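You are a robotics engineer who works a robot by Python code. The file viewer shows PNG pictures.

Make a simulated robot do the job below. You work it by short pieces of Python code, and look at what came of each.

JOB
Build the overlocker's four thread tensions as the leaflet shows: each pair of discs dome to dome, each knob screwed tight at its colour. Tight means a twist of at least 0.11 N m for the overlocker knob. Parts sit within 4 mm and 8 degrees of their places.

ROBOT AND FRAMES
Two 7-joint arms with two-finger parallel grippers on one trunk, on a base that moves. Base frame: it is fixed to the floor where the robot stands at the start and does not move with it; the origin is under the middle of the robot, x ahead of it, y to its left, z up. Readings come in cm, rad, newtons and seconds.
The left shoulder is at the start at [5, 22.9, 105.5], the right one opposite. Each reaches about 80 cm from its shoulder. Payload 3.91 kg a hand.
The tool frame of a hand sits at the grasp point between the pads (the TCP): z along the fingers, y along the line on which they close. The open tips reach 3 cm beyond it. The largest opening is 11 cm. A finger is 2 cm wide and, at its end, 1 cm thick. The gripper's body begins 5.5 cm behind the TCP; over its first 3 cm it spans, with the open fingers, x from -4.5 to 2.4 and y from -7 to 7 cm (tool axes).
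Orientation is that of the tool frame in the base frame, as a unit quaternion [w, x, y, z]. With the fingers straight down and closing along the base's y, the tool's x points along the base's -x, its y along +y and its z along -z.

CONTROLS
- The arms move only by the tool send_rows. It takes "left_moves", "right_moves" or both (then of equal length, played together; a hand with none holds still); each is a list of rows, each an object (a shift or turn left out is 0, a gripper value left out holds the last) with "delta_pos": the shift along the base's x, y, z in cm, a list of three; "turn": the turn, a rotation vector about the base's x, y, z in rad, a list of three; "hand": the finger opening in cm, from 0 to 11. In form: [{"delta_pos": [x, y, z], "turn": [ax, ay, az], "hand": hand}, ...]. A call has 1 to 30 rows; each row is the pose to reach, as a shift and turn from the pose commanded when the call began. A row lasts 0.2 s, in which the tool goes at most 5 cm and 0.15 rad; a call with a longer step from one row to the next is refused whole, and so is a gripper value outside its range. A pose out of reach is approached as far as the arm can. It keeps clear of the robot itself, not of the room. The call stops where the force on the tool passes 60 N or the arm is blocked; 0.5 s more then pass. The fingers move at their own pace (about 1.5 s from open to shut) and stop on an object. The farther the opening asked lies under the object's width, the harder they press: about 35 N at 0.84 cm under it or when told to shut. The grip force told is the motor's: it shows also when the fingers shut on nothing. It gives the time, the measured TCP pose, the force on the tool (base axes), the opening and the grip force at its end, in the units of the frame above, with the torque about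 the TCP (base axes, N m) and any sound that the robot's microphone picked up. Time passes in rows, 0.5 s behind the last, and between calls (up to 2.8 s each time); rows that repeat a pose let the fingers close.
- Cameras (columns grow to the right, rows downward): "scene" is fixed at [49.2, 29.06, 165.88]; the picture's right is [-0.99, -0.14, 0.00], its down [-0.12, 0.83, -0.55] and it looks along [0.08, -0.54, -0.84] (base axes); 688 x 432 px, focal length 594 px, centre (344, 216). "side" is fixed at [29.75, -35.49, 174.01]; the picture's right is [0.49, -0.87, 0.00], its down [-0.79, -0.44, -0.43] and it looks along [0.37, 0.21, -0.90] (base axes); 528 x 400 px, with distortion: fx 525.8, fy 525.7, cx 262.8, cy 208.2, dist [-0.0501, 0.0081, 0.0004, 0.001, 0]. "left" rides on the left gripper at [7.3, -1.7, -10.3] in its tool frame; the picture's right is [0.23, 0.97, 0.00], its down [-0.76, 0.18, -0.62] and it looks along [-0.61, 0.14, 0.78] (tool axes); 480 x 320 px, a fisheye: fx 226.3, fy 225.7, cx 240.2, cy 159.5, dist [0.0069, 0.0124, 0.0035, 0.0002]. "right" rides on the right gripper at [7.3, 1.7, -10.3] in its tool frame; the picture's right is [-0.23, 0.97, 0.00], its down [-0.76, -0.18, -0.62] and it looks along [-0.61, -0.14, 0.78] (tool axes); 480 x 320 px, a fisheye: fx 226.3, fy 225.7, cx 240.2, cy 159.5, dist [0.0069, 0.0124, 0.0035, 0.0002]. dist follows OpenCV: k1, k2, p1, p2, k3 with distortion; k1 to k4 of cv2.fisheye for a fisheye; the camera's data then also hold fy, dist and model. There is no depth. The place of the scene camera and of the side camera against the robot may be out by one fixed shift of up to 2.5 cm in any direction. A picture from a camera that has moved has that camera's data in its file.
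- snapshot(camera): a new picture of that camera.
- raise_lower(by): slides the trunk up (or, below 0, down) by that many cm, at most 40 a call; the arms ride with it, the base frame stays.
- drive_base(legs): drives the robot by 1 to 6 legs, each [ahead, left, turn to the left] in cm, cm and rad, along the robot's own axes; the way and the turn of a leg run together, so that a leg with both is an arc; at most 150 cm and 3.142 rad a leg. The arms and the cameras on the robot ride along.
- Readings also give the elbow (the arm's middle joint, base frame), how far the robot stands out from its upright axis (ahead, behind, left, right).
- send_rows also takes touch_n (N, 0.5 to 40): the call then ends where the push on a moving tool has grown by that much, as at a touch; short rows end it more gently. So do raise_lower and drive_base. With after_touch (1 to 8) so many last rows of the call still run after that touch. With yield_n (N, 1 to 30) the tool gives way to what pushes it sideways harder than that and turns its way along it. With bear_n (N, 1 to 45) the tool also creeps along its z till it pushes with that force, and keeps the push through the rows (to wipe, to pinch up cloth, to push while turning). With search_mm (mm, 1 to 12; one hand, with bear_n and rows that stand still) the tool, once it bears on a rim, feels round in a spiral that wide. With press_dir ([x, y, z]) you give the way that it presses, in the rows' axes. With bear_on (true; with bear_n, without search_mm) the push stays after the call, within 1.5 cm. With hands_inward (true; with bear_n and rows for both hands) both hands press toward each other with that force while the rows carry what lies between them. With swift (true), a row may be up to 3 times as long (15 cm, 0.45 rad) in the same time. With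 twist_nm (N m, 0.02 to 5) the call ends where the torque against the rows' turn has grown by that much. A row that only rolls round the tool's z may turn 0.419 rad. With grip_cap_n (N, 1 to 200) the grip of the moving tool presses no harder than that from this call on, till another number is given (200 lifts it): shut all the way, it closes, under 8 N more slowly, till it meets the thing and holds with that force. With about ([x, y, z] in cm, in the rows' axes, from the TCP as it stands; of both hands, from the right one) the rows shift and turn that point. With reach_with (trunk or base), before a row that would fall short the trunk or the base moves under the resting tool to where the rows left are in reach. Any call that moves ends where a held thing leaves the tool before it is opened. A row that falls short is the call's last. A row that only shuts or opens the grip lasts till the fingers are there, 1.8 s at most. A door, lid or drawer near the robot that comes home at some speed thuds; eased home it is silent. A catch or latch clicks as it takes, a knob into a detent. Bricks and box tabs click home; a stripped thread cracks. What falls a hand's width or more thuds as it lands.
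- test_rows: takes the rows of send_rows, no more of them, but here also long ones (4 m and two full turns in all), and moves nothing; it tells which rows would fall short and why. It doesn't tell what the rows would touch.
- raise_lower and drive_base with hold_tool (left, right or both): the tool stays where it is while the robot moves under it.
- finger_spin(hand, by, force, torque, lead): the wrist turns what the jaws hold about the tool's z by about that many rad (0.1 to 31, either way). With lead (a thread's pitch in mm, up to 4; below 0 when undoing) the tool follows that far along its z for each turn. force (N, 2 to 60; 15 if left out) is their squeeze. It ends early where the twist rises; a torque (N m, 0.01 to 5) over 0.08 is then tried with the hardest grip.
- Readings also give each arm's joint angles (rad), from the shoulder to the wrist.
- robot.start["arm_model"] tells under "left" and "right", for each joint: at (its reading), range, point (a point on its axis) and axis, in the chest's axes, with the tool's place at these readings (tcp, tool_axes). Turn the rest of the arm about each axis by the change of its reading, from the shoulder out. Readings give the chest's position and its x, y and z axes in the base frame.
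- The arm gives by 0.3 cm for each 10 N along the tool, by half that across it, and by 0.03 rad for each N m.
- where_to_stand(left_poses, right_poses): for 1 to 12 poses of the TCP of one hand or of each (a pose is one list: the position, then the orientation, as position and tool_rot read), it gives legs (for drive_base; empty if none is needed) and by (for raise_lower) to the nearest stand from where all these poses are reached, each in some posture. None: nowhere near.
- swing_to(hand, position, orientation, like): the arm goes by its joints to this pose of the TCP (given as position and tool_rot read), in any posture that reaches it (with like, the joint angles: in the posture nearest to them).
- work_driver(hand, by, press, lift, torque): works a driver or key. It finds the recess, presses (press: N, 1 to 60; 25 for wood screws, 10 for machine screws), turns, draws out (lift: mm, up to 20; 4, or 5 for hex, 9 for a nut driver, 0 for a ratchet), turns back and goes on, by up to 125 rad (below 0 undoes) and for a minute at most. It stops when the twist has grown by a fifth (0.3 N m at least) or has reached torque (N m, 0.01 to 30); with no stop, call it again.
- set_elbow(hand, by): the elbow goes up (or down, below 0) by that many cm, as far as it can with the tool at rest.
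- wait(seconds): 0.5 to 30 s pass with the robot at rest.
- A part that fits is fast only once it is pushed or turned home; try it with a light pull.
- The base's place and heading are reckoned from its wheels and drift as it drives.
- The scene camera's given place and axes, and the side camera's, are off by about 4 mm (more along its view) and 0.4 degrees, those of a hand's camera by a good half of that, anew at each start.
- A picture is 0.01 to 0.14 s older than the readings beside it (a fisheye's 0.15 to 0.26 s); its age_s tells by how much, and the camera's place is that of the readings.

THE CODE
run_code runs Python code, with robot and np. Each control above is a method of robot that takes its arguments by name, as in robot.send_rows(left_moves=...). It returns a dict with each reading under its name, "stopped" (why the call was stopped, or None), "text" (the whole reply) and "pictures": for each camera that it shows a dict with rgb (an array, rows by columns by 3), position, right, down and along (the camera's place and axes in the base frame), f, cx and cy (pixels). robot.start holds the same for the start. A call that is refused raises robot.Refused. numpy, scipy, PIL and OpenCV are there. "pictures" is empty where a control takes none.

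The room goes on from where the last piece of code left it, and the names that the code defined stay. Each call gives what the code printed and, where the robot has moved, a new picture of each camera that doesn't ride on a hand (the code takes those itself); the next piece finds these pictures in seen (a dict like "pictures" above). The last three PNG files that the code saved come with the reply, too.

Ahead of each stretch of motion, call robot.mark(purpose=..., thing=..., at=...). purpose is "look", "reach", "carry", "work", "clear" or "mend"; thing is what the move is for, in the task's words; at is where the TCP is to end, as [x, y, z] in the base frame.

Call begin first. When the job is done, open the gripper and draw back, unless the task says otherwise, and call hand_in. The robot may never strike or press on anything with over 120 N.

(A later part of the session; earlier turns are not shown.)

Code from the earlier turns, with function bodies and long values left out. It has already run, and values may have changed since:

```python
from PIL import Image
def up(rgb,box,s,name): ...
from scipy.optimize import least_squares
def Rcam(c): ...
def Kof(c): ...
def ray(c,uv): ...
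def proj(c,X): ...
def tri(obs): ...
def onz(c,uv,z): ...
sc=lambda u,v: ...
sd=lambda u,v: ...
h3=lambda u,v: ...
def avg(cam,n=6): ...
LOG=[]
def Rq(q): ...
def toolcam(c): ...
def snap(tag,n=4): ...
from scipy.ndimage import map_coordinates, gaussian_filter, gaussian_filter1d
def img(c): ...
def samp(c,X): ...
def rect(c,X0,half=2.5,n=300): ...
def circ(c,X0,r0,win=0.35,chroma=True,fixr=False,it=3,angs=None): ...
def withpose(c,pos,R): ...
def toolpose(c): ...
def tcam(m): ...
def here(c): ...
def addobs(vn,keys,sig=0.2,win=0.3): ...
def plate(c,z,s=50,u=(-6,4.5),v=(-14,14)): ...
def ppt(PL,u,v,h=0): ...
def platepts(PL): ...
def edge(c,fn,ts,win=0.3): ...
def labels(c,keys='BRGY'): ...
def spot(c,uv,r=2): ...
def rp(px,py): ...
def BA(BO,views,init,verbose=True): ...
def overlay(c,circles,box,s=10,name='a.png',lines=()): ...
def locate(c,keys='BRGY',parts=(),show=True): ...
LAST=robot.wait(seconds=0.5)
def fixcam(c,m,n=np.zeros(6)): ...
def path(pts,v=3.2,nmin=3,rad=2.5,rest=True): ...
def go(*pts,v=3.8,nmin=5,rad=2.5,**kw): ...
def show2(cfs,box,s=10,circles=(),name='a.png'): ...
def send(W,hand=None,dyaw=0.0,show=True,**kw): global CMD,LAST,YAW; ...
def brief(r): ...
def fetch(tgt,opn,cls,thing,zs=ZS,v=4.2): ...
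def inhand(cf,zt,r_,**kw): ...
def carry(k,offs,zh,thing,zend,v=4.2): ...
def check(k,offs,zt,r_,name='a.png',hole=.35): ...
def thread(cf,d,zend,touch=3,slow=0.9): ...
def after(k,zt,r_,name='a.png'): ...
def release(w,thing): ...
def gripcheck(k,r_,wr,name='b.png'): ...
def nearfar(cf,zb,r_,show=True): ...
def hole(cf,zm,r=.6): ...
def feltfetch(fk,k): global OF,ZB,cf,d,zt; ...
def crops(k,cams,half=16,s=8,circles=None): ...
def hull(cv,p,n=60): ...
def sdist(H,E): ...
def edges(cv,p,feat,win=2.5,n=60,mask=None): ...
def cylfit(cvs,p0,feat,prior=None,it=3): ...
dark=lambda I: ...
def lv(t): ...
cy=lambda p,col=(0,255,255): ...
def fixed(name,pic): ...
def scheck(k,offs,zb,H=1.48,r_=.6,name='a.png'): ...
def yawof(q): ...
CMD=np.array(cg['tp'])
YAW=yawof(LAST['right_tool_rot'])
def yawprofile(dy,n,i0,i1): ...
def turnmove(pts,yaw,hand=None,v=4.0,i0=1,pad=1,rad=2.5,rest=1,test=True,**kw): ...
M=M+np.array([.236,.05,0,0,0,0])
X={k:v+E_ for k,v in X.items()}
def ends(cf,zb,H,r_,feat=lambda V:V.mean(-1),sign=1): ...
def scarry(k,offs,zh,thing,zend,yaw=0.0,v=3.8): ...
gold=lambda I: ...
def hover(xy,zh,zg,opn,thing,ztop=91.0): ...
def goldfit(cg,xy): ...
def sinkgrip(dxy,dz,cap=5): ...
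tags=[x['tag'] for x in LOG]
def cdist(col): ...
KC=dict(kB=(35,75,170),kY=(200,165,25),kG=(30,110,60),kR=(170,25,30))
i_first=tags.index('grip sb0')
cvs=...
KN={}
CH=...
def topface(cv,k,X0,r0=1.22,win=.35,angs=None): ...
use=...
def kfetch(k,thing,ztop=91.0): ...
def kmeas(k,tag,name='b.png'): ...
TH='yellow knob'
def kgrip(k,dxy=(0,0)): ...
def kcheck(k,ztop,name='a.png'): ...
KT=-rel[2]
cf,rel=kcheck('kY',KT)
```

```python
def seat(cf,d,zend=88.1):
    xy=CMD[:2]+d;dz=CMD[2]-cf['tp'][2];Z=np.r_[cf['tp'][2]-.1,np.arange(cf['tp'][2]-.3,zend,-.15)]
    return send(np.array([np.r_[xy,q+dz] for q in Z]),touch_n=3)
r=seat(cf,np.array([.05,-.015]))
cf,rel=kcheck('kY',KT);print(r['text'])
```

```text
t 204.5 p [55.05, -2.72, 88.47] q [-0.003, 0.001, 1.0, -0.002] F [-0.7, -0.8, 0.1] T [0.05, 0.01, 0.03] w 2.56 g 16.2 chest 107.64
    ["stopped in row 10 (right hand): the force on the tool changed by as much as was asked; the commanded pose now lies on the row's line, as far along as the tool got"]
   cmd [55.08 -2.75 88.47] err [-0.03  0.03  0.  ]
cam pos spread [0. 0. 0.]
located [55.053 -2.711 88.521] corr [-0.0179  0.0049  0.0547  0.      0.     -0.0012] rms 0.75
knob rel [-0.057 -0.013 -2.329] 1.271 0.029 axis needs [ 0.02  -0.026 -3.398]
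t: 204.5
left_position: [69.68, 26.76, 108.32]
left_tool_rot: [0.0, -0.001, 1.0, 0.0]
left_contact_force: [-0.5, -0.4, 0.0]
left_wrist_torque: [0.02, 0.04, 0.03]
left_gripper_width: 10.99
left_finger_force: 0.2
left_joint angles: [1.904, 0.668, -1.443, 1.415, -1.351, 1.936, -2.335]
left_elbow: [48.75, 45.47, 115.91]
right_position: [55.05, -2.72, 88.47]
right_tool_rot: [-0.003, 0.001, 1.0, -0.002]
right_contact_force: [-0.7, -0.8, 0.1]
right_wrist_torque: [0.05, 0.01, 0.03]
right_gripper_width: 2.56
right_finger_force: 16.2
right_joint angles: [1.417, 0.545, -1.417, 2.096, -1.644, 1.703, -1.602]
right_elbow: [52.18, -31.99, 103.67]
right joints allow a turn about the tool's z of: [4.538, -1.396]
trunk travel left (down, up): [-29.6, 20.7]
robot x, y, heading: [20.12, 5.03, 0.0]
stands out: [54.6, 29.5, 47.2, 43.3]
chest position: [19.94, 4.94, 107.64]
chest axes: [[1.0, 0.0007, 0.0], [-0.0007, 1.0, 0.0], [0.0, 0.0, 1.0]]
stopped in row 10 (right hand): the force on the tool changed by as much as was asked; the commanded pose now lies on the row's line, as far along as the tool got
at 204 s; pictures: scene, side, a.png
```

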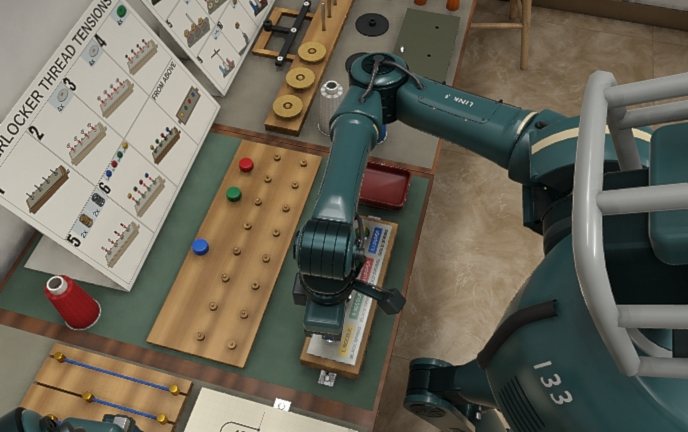

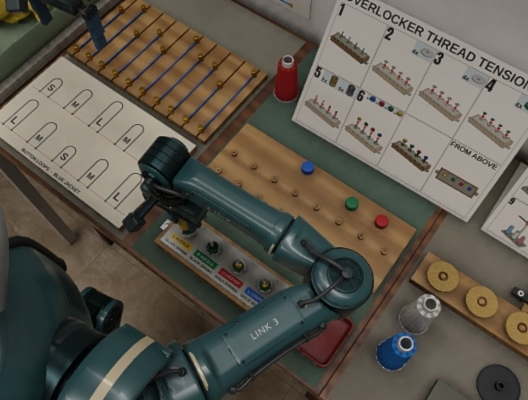

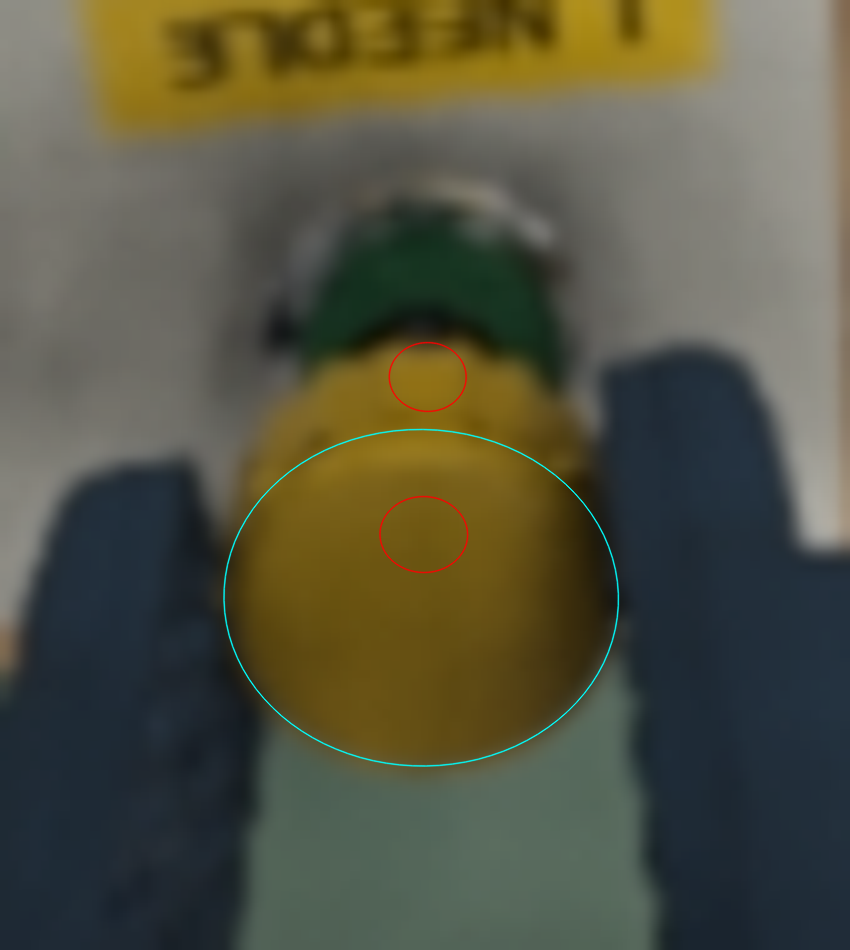

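```python
robot.mark(purpose='work',thing=TH,at=[55.07,-2.74,88.0])
Yw=-np.cumsum([.15,.3]+[.4]*8+[.3,.15])
r=send(np.array([CMD]*len(Yw)),dyaw=Yw,bear_n=4,twist_nm=0.12);print(r['text'][r['text'].find('right_position'):])
c=snap('turned kY');cg=fixcam(c,M);print(cg['tp']);up(c['rgb'],(0,0,480,320),3,'a.png')
```

```text
t 207.5 p [54.97, -2.76, 88.35] q [0.0, 0.887, -0.461, 0.0] F [-3.7, -0.5, 4.3] T [-0.01, 0.05, 0.02] w 2.56 g 15.1 chest 107.65
   cmd [55.08 -2.75 88.47] err [-0.11 -0.01 -0.12]
right_position: [54.97, -2.76, 88.35]
right_tool_rot: [0.0, 0.887, -0.461, 0.0]
right_contact_force: [-3.7, -0.5, 4.3]
right_wrist_torque: [-0.01, 0.05, 0.02]
right_gripper_width: 2.56
right_finger_force: 15.1
right_joint angles: [1.271, 0.518, -1.265, 2.098, -1.724, 1.829, 2.48]
right_elbow: [51.53, -31.66, 99.77]
right joints allow a turn about the tool's z of: [0.524, -5.411]
trunk travel left (down, up): [-29.6, 20.7]
robot x, y, heading: [20.11, 5.03, 0.0]
stands out: [54.5, 29.5, 47.2, 43.0]
chest position: [19.9, 4.94, 107.65]
chest axes: [[1.0, 0.0006, 0.0006], [-0.0006, 1.0, 0.0], [-0.0006, 0.0, 1.0]]
cam pos spread [0. 0. 0.]
[55.03143032 -2.76711788 88.39525094]
at 208 s; pictures: scene, side, a.png
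```

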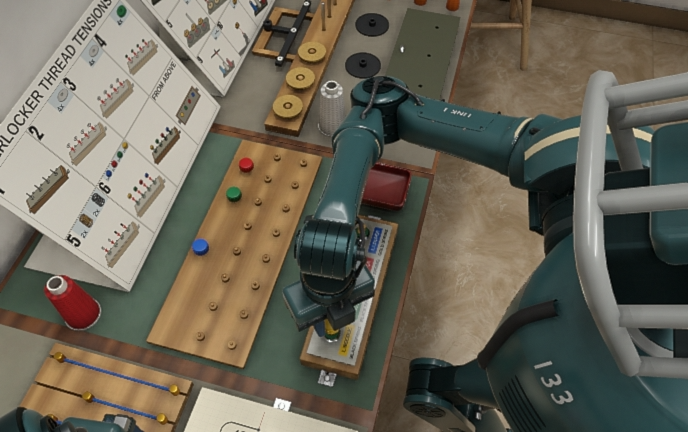

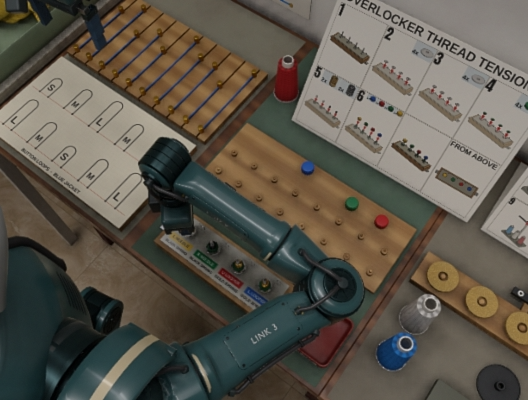

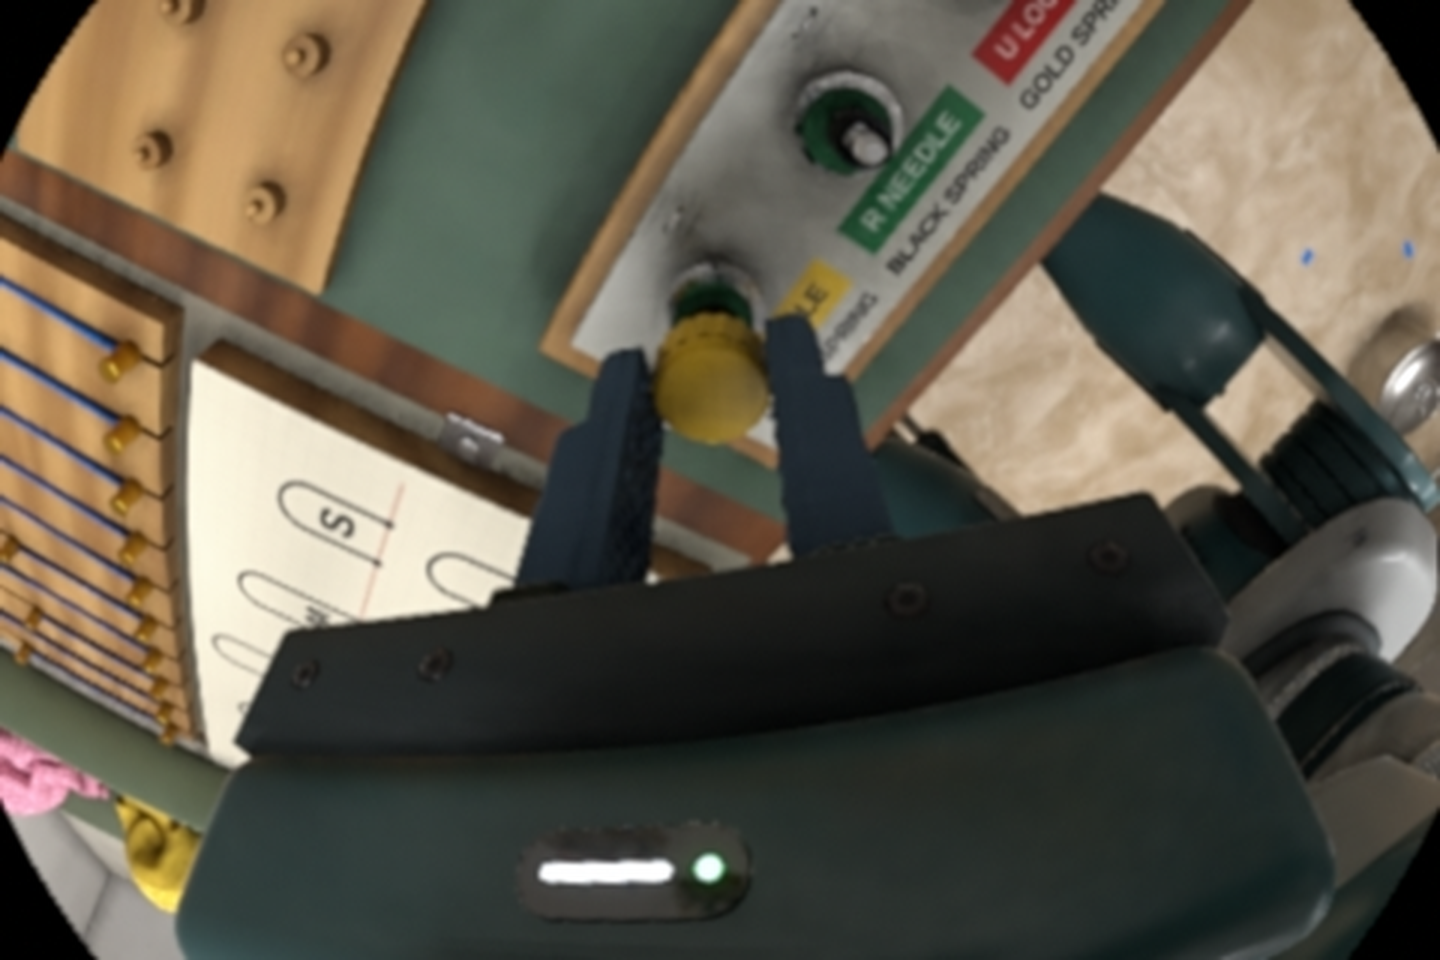

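```python
cf=locate(c,'G');cf=locate(c,'GR') if False else cf
Y,r_,e=topface(cf,'kY',cf['tp']+[0,0,-KT]);print('knob',Y.round(3),'rel',(Y-cf['tp']).round(3),'tool',(cf['tR'].T@(Y-cf['tp'])).round(3),r_,e,'post',X['tY'].round(3))
overlay(cf,[(Y,r_,(0,255,255)),(X['tG'],.3,(255,0,0)),(np.r_[X['tY'][:2],81.7],1.3,(255,0,0))],(200,10,330,160),7,'a.png',lines=[(np.array([X['LG%d'%i] for i in (0,1,2,3,0)]),(255,0,255))]);
```

```text
located [55.288 -2.854 88.387] corr [ 0.2563 -0.0872 -0.0085  0.0001 -0.0002  0.0012] rms 2.96
knob [55.284 -2.838 86.057] rel [-0.004  0.016 -2.329] tool [-0.016 -0.002  2.329] 1.2587932616655617 0.020286261315531684 post [55.072 -2.737 85.124]
at 208 s; pictures: a.png
```

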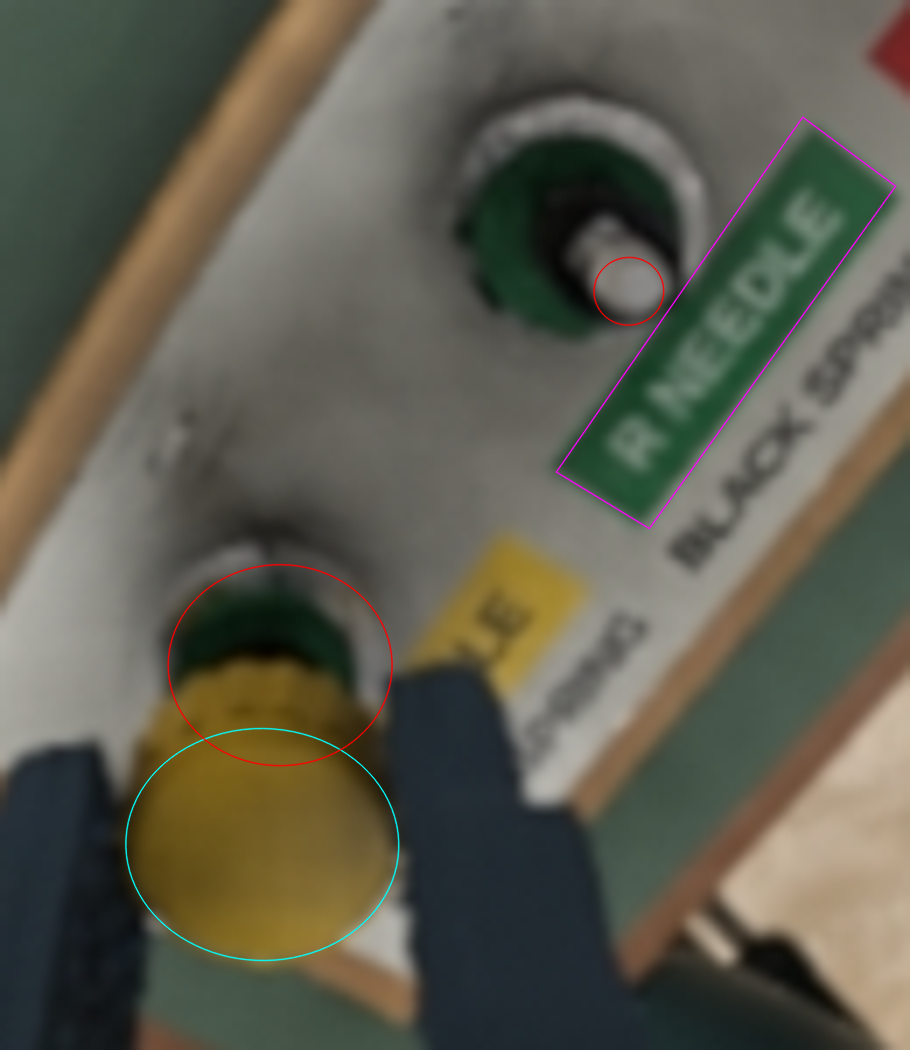

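```python
Ls=[(np.array([X['L%s%d'%(k,i)] for i in (0,1,2,3,0)]),(255,0,255)) for k in 'RGY']+[(np.array([X['pl%d'%i] for i in (0,1)]),(0,255,0)),(np.array([X['pl0']+(X['pl3']-X['pl0'])*t for t in np.linspace(0,.6,12)]),(0,255,0)),(np.array([X['pl1']+(X['pl2']-X['pl1'])*t for t in np.linspace(0,.6,12)]),(0,255,0))]
ci=[(X['tG'],.3,(255,0,0)),(np.r_[X['tY'][:2],81.6],1.3,(255,0,0)),(np.r_[X['tG'][:2],81.6],1.3,(255,0,0))]
Image.fromarray(np.hstack([overlay(x,ci,(180,0,380,165),5,None,lines=Ls) for x in (cg,cf)])).save('a.png')
```

```text
at 208 s; pictures: a.png
```

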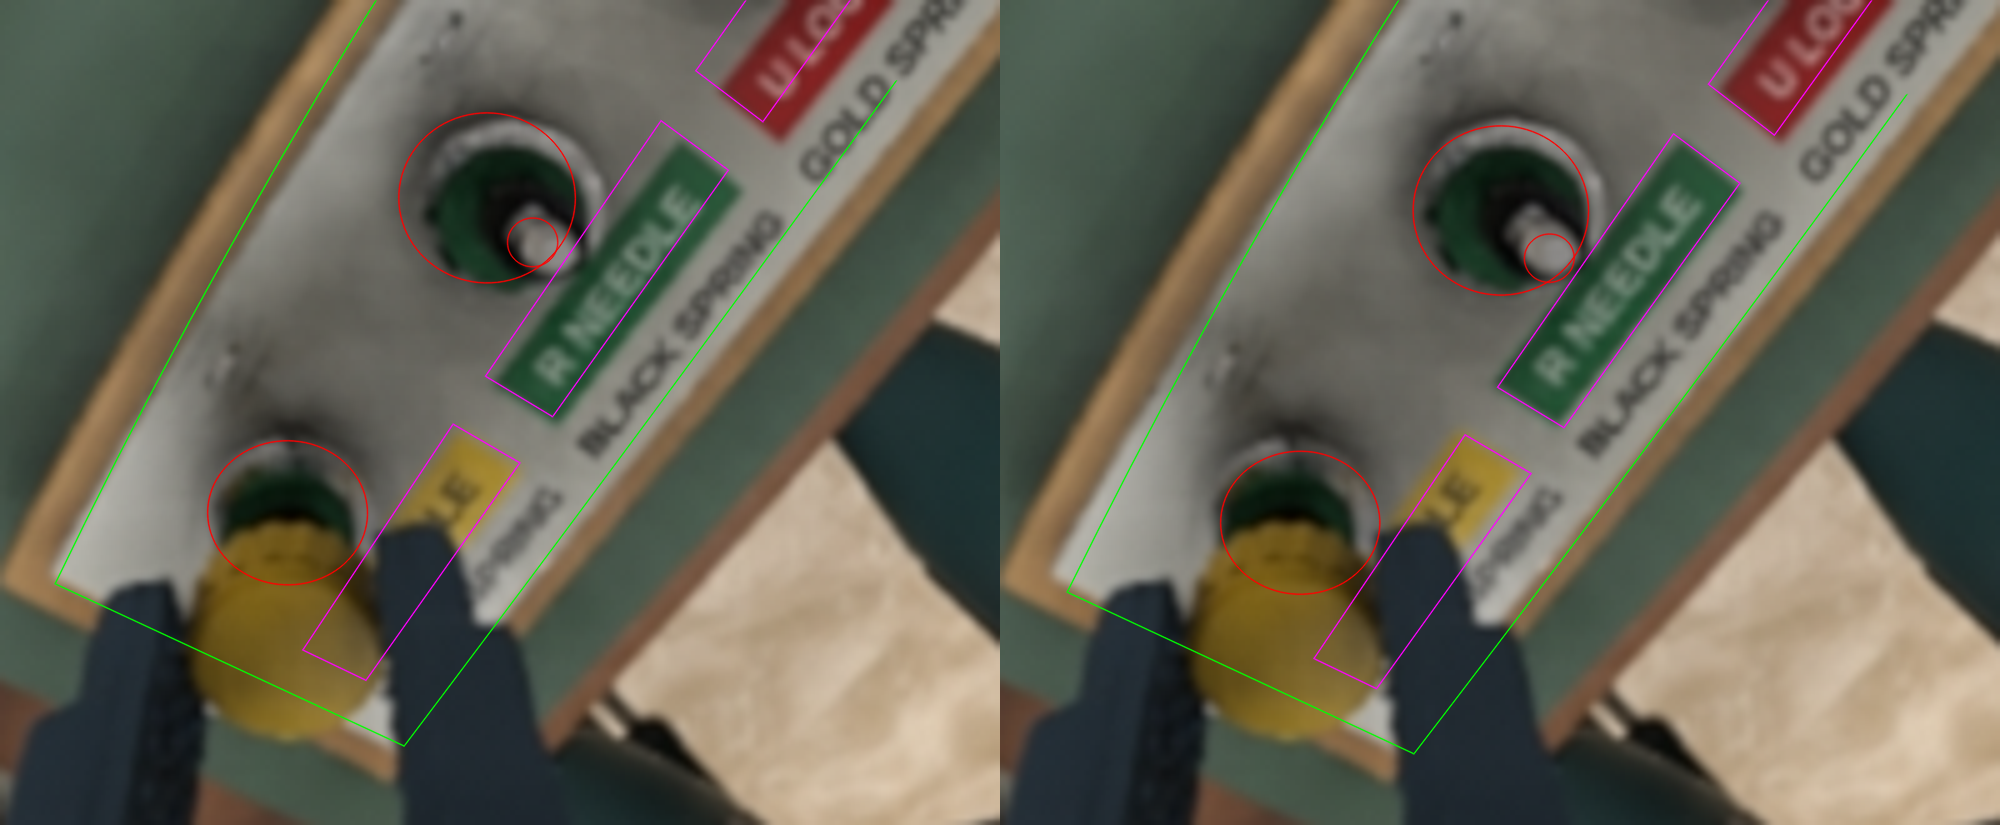

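```python
r=robot.finger_spin(hand='right',by=31,force=15,torque=0.16,lead=1.0);LAST=r;print(r['text'][r['text'].find('right_position'):]);print(r['t'])
c=snap('spun kY');cg=fixcam(c,M);print(cg['tp'],np.degrees(yawof(r['right_tool_rot'])));up(c['rgb'],(0,0,480,320),3,'a.png')
```

```text
right_position: [55.07, -2.6, 87.95]
right_tool_rot: [0.003, 0.84, -0.542, -0.001]
right_contact_force: [0.1, 0.5, -0.2]
right_mean force: [0.19, 0.1, 0.04]
right_wrist_torque: [0.03, 0.04, 0.01]
right_gripper_width: 4.11
right_finger_force: 0.0
right_joint angles: [1.183, 0.489, -1.189, 2.093, -1.778, 1.906, 2.653]
right_elbow: [51.17, -30.84, 97.59]
trunk travel left (down, up): [-29.6, 20.7]
robot x, y, heading: [20.11, 5.03, 0.0]
stands out: [54.6, 29.5, 47.2, 42.3]
chest position: [19.94, 4.94, 107.65]
chest axes: [[1.0, 0.0007, 0.0], [-0.0007, 1.0, 0.0], [0.0, 0.0, 1.0]]
fingers rolled: 19.024
strokes: 7
274.2
cam pos spread [0. 0. 0.]
[55.03625221 -2.68280419 87.89687753] 114.33697826428403
at 274 s; pictures: scene, side, a.png
```

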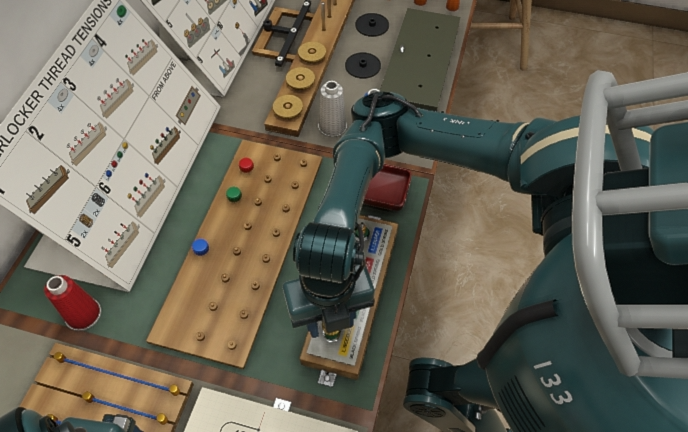

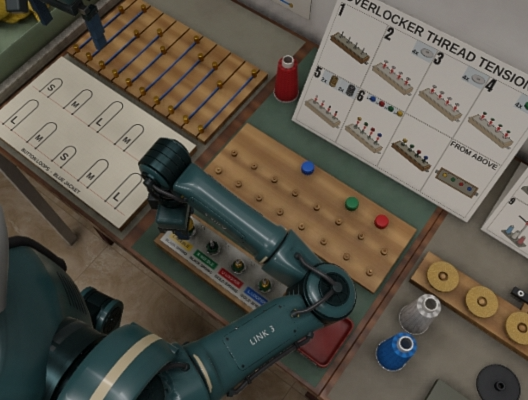

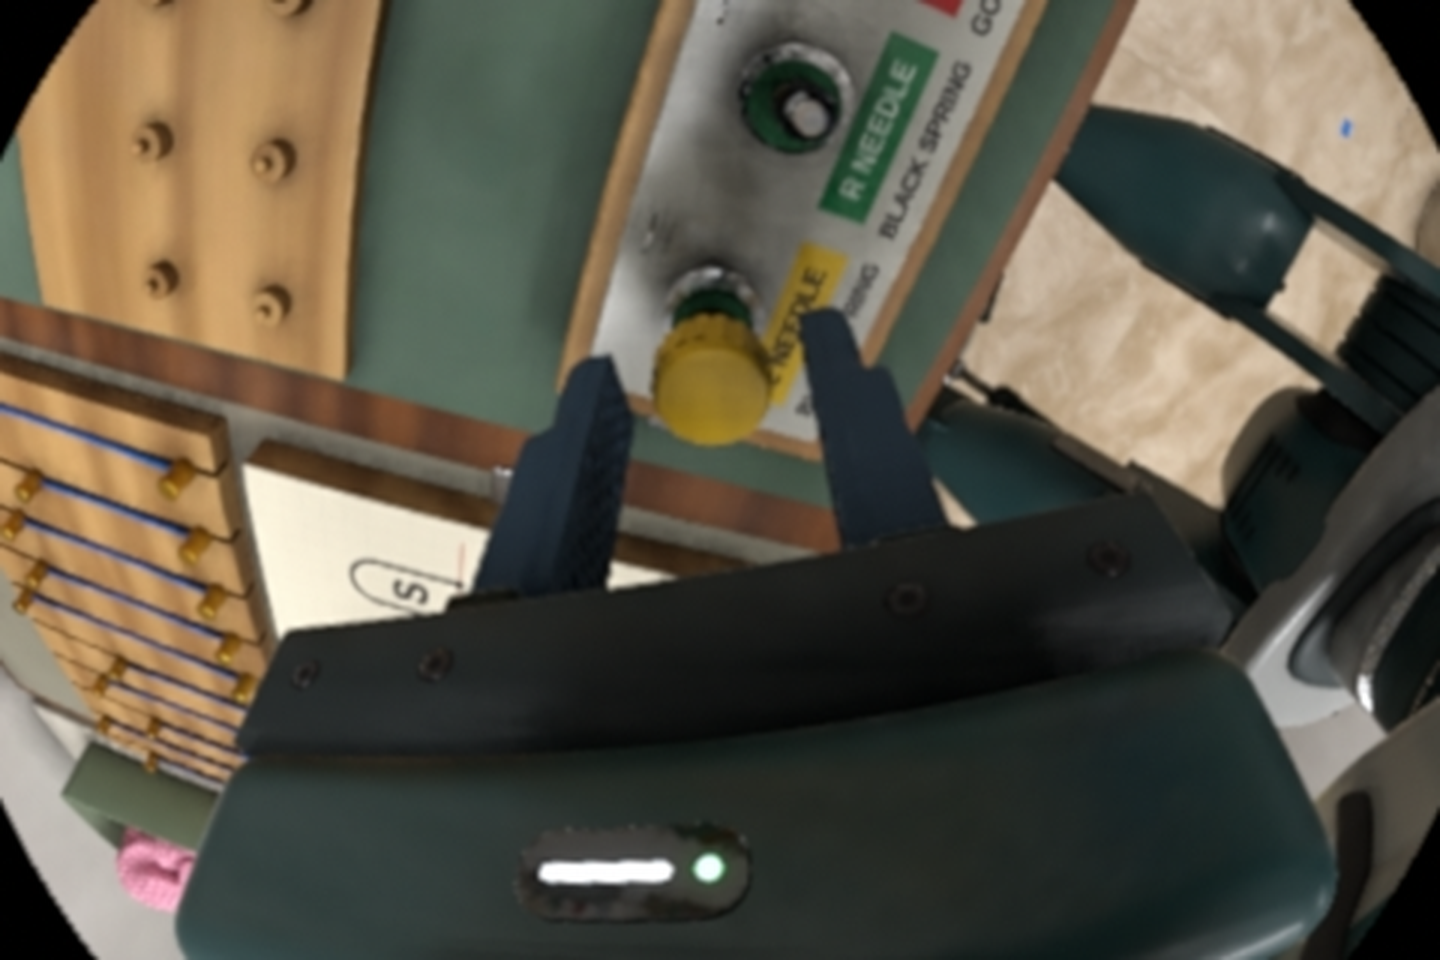

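```python
print(r['stopped']);print(r['text'][:200]);print([k for k in r])
def knobz(cf,k):
    # height at which the top face lies on the post's axis
    p=X['t'+k[1]];Y,r_,e=topface(cf,k,np.r_[p[:2],cf['tp'][2]-2.3]);o=cf['position'];dv=Y-o
    s=np.dot(p[:2]-o[:2],dv[:2])/np.dot(dv[:2],dv[:2]);Z=o+s*dv;return Z,(Z-p)[:2].round(2),round(r_*s,3)
cf=locate(c,'G');print(knobz(cf,'kY'),knobz(cg,'kY'))
Y,r_,e=topface(cf,'kY',cf['tp']+[0,0,-KT]);print('tool',(cf['tR'].T@(Y-cf['tp'])).round(3),r_)
Image.fromarray(np.hstack([overlay(x,ci,(180,0,380,165),5,None,lines=Ls) for x in (cg,cf)])).save('a.png')
```

```text
None
t: 274.2
left_position: [69.68, 26.76, 108.32]
left_tool_rot: [0.0, -0.001, 1.0, 0.0]
left_contact_force: [-0.6, 0.1, -0.9]
left_mean force: [0.07, -0.08, 0.16]
left_wrist_torque: [-0.01, -0.02, -0.05
['stopped', 'text', 't', 'left_position', 'left_tool_rot', 'left_contact_force', 'left_mean force', 'left_wrist_torque', 'left_gripper_width', 'left_finger_force', 'left_joint angles', 'left_elbow', 'right_position', 'right_tool_rot', 'right_contact_force', 'right_mean force', 'right_wrist_torque', 'right_gripper_width', 'right_finger_force', 'right_joint angles', 'right_elbow', 'trunk travel left (down, up)', 'robot x, y, heading', 'stands out', 'chest position', 'chest axes', 'fingers rolled', 'strokes', 'pictures']
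located [55.073 -2.675 87.962] corr [ 0.0363  0.0078  0.0652 -0.     -0.      0.0001] rms 0.61
(array([55.06130236, -2.73938867, 85.82169534]), array([-0.01, -0.  ]), np.float64(1.251)) (array([55.02371352, -2.74636234, 85.75785385]), array([-0.05, -0.01]), np.float64(1.25))
tool [-0.069 -0.006  2.329] 1.2699071874188126
at 274 s; pictures: a.png
```

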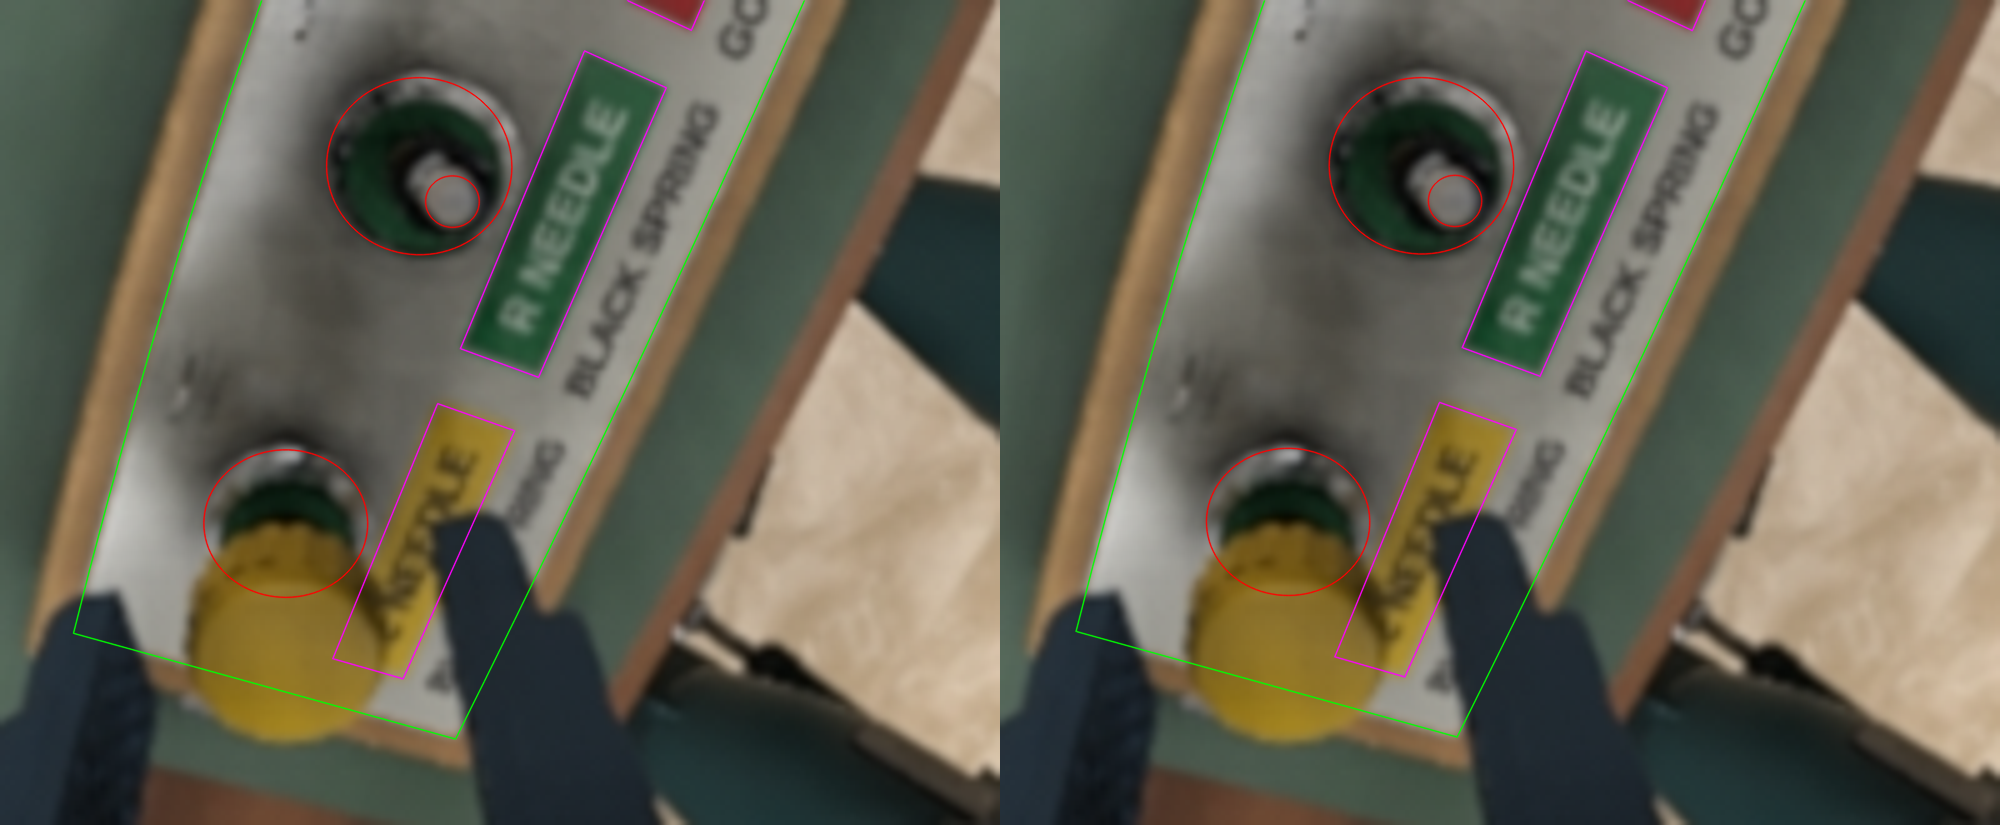

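```python
def spin(by=31,torque=0.16):
    global LAST,CMD,YAW
    r=robot.finger_spin(hand='right',by=by,force=15,torque=torque,lead=1.0);LAST=r;brief(r);print('stopped:',r['stopped'],'| j',r['right_joint angles'],'elbow',r['right_elbow'])
    return r
r=spin()
c=snap('spun kY 2');cg=fixcam(c,M);print(cg['tp'],np.degrees(yawof(r['right_tool_rot'])),knobz(cg,'kY'));up(c['rgb'],(0,0,480,320),3,'a.png')
```

```text
t 298.0 p [54.93, -2.77, 87.78] q [0.004, 0.98, 0.198, -0.004] F [0.6, -0.2, 0.3] T [-0.02, -0.05, 0.0] w 4.11 g 0.1 chest 107.65
    ['right_mean force: [-0.11, 0.15, -0.03]', 'fingers rolled: 2.601', 'strokes: 3', 'stopped: the twist at the wrist rose to the torque asked for']
stopped: the twist at the wrist rose to the torque asked for | j [1.265, 0.511, -1.278, 2.091, -1.73, 1.833, 1.121] elbow [51.79, -31.55, 99.78]
cam pos spread [0. 0. 0.]
[55.01043424 -2.77841779 87.83445264] -157.15704820084372 (array([55.07862369, -2.77595002, 85.71624922]), array([ 0.01, -0.04]), np.float64(1.245))
at 298 s; pictures: scene, side, a.png
```

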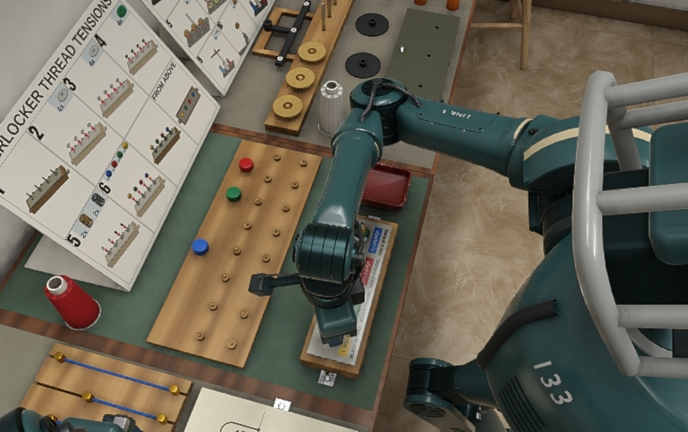

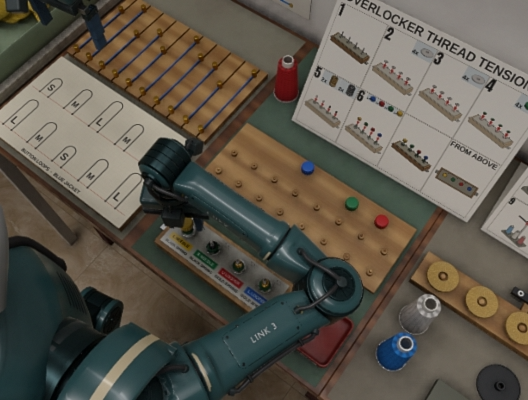

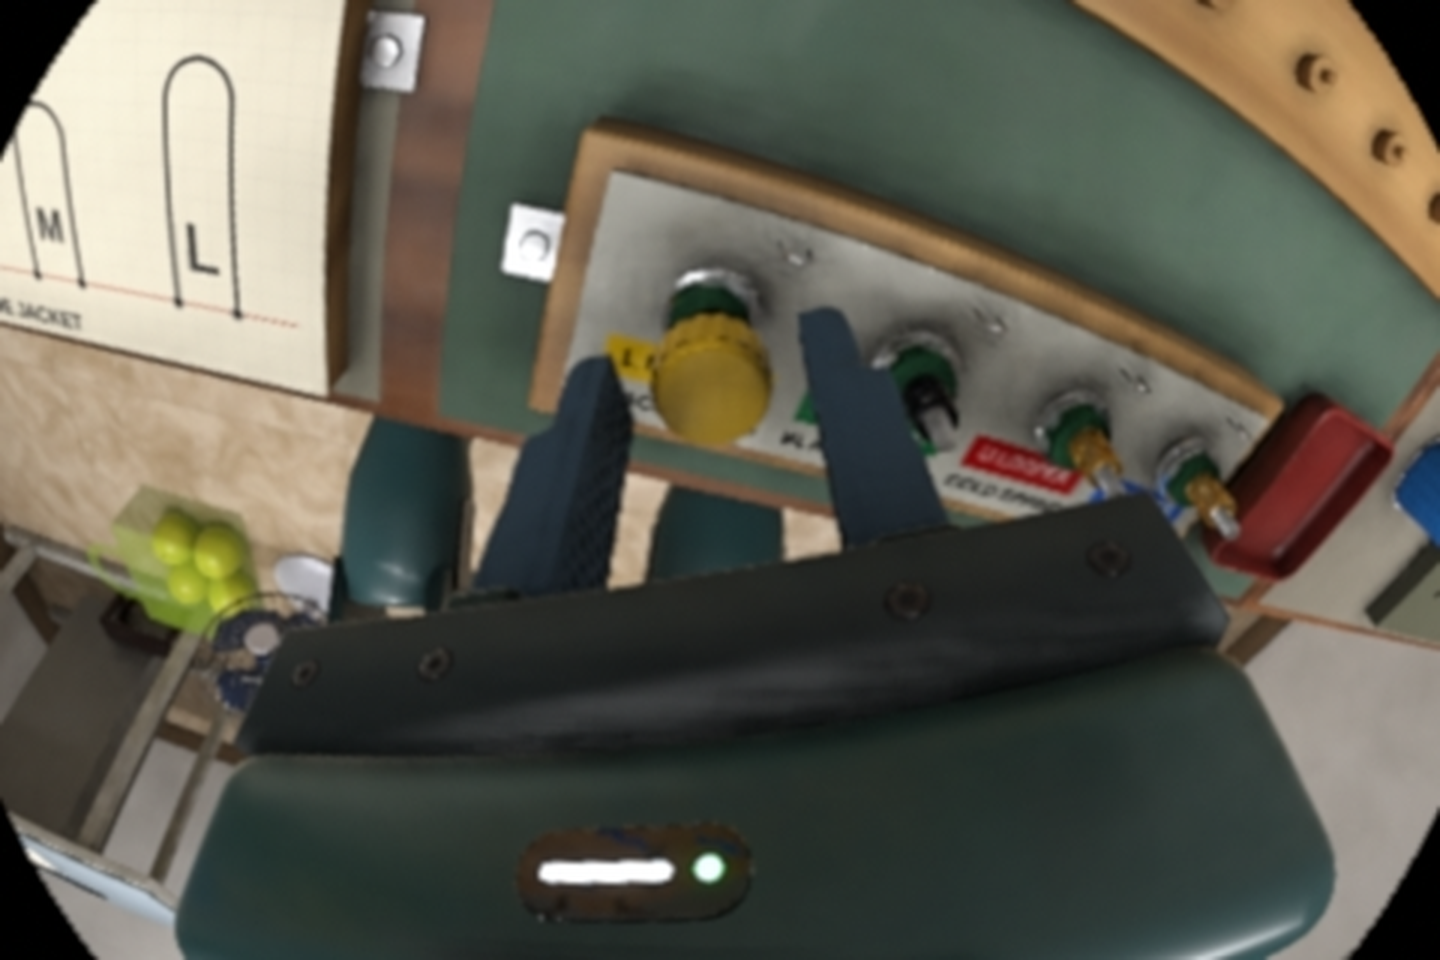

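```python
def resync():
    global CMD,YAW
    j7=LAST['right_joint angles'][6];y=yawof(LAST['right_tool_rot'])
    y0=-(j7+1.7);YAW=y+2*np.pi*round((y0-y)/(2*np.pi))
    CMD=fixcam(LOG[-1],M)['tp'].copy();print('resync',CMD.round(2),np.degrees(YAW).round(1))
resync()
send([CMD]*3,hand=[3.0,2.1,2.1])
r=send(np.array([CMD]*8),dyaw=-np.array([.01,.02,.03,.04,.05,.06,.06,.06]));print(r['right_joint angles'])
print([robot.wait(seconds=.5)['right_wrist_torque'] for _ in range(2)])
```

```text
resync [55.01 -2.78 87.83] -157.2
t 299.2 p [54.93, -2.77, 87.79] q [0.004, 0.98, 0.199, -0.004] F [0.1, 0.3, -0.5] T [-0.05, -0.03, 0.02] w 2.57 g 16.9 chest 107.65
    ['right_mean force: [0.1, -0.1, -0.03]']
   cmd [55.01 -2.78 87.83] err [-0.08  0.01 -0.04]
t 300.9 p [54.93, -2.77, 87.78] q [0.003, 0.985, 0.173, -0.004] F [-0.4, 0.1, -0.2] T [0.0, -0.02, 0.07] w 2.57 g 17.0 chest 107.8
    ['right_mean force: [0.17, -0.11, -0.06]']
   cmd [55.01 -2.78 87.83] err [-0.08  0.01 -0.05]
[1.368, 0.536, -1.391, 2.091, -1.677, 1.731, 1.185]
[[-0.01, 0.0, -0.01], [0.03, 0.03, 0.02]]
at 302 s; pictures: scene, side
```

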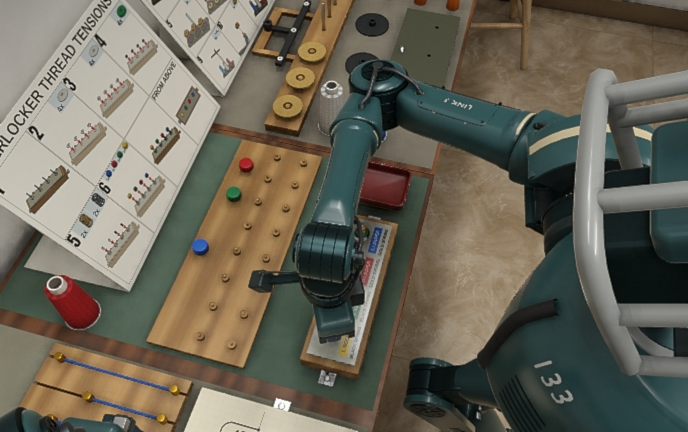

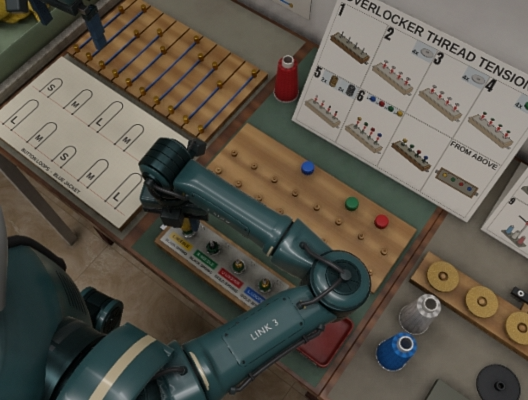

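```python
cPrev=LOG[-1];LAST=r
c=snap('kY test')
def wall(cf,k,ztop,a0,span=1.0,r_=1.3):
    p=X['t'+k[1]];th=a0+np.linspace(-span,span,400);zz=ztop-np.linspace(.05,1.35,90)
    G=np.stack([p[0]+r_*np.cos(th)[None]+0*zz[:,None],p[1]+r_*np.sin(th)[None]+0*zz[:,None],zz[:,None]+0*th[None]],-1);return samp(cf,G)
A=fixcam(cPrev,M);B=fixcam(c,M);dv=A['position']-X['tY'];a0=np.arctan2(dv[1],dv[0])
print(np.degrees(yawof(A['rd']['right_tool_rot'])),np.degrees(yawof(B['rd']['right_tool_rot'])))
wa,wb=wall(A,'kY',85.75,a0),wall(B,'kY',85.75,a0)
im=np.vstack([wa,wb]);im=im.mean(-1);im=im-gaussian_filter1d(im,25,axis=1);Image.fromarray(np.clip(128+im*10,0,255).astype(np.uint8)).resize((1200,540)).save('a.png')
show2([A,B],(205,85,275,155),10,name='b.png')
```

```text
cam pos spread [0. 0. 0.]
-157.15704820084372 -160.07812277519474
at 302 s; pictures: a.png, b.png
```

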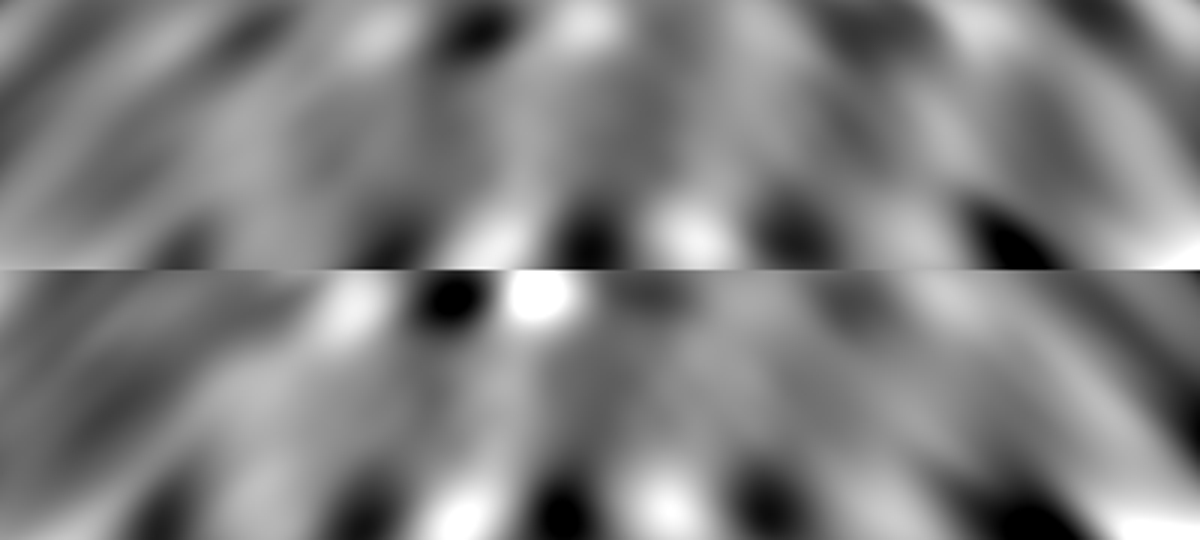

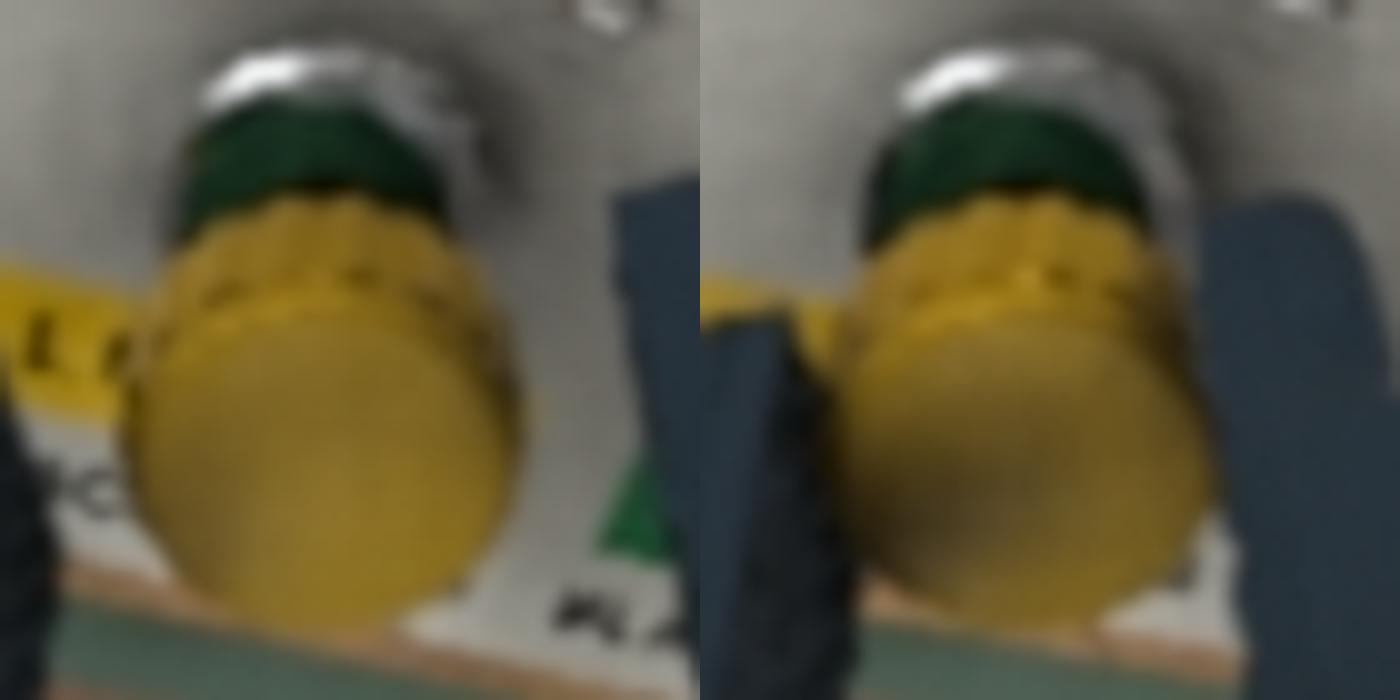

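```python
y0=yawof(LAST['right_tool_rot'])
Yw=-np.r_[0,0,np.arange(1,21)*.03]
r=send(np.array([CMD]*len(Yw)),hand=1.7,dyaw=Yw,twist_nm=0.14)
print('turned',yawof(r['right_tool_rot'])-y0)
c=snap('kY test2');B2=fixcam(c,M);show2([B,B2],(205,85,275,155),10,name='b.png')
```

```text
t 303.5 p [54.93, -2.78, 87.78] q [0.003, 0.987, 0.158, -0.006] F [0.9, 0.9, -0.1] T [-0.14, 0.03, -0.03] w 2.55 g 34.2 chest 107.8
    ['stopped in row 5 (right hand): the torque grew by the amount asked; the commanded pose is now the measured one']
   cmd [55.01 -2.78 87.78] err [-0.08 -0.    0.  ]
turned -0.030259563300945924
cam pos spread [0. 0. 0.]
at 303 s; pictures: scene, side, b.png
```

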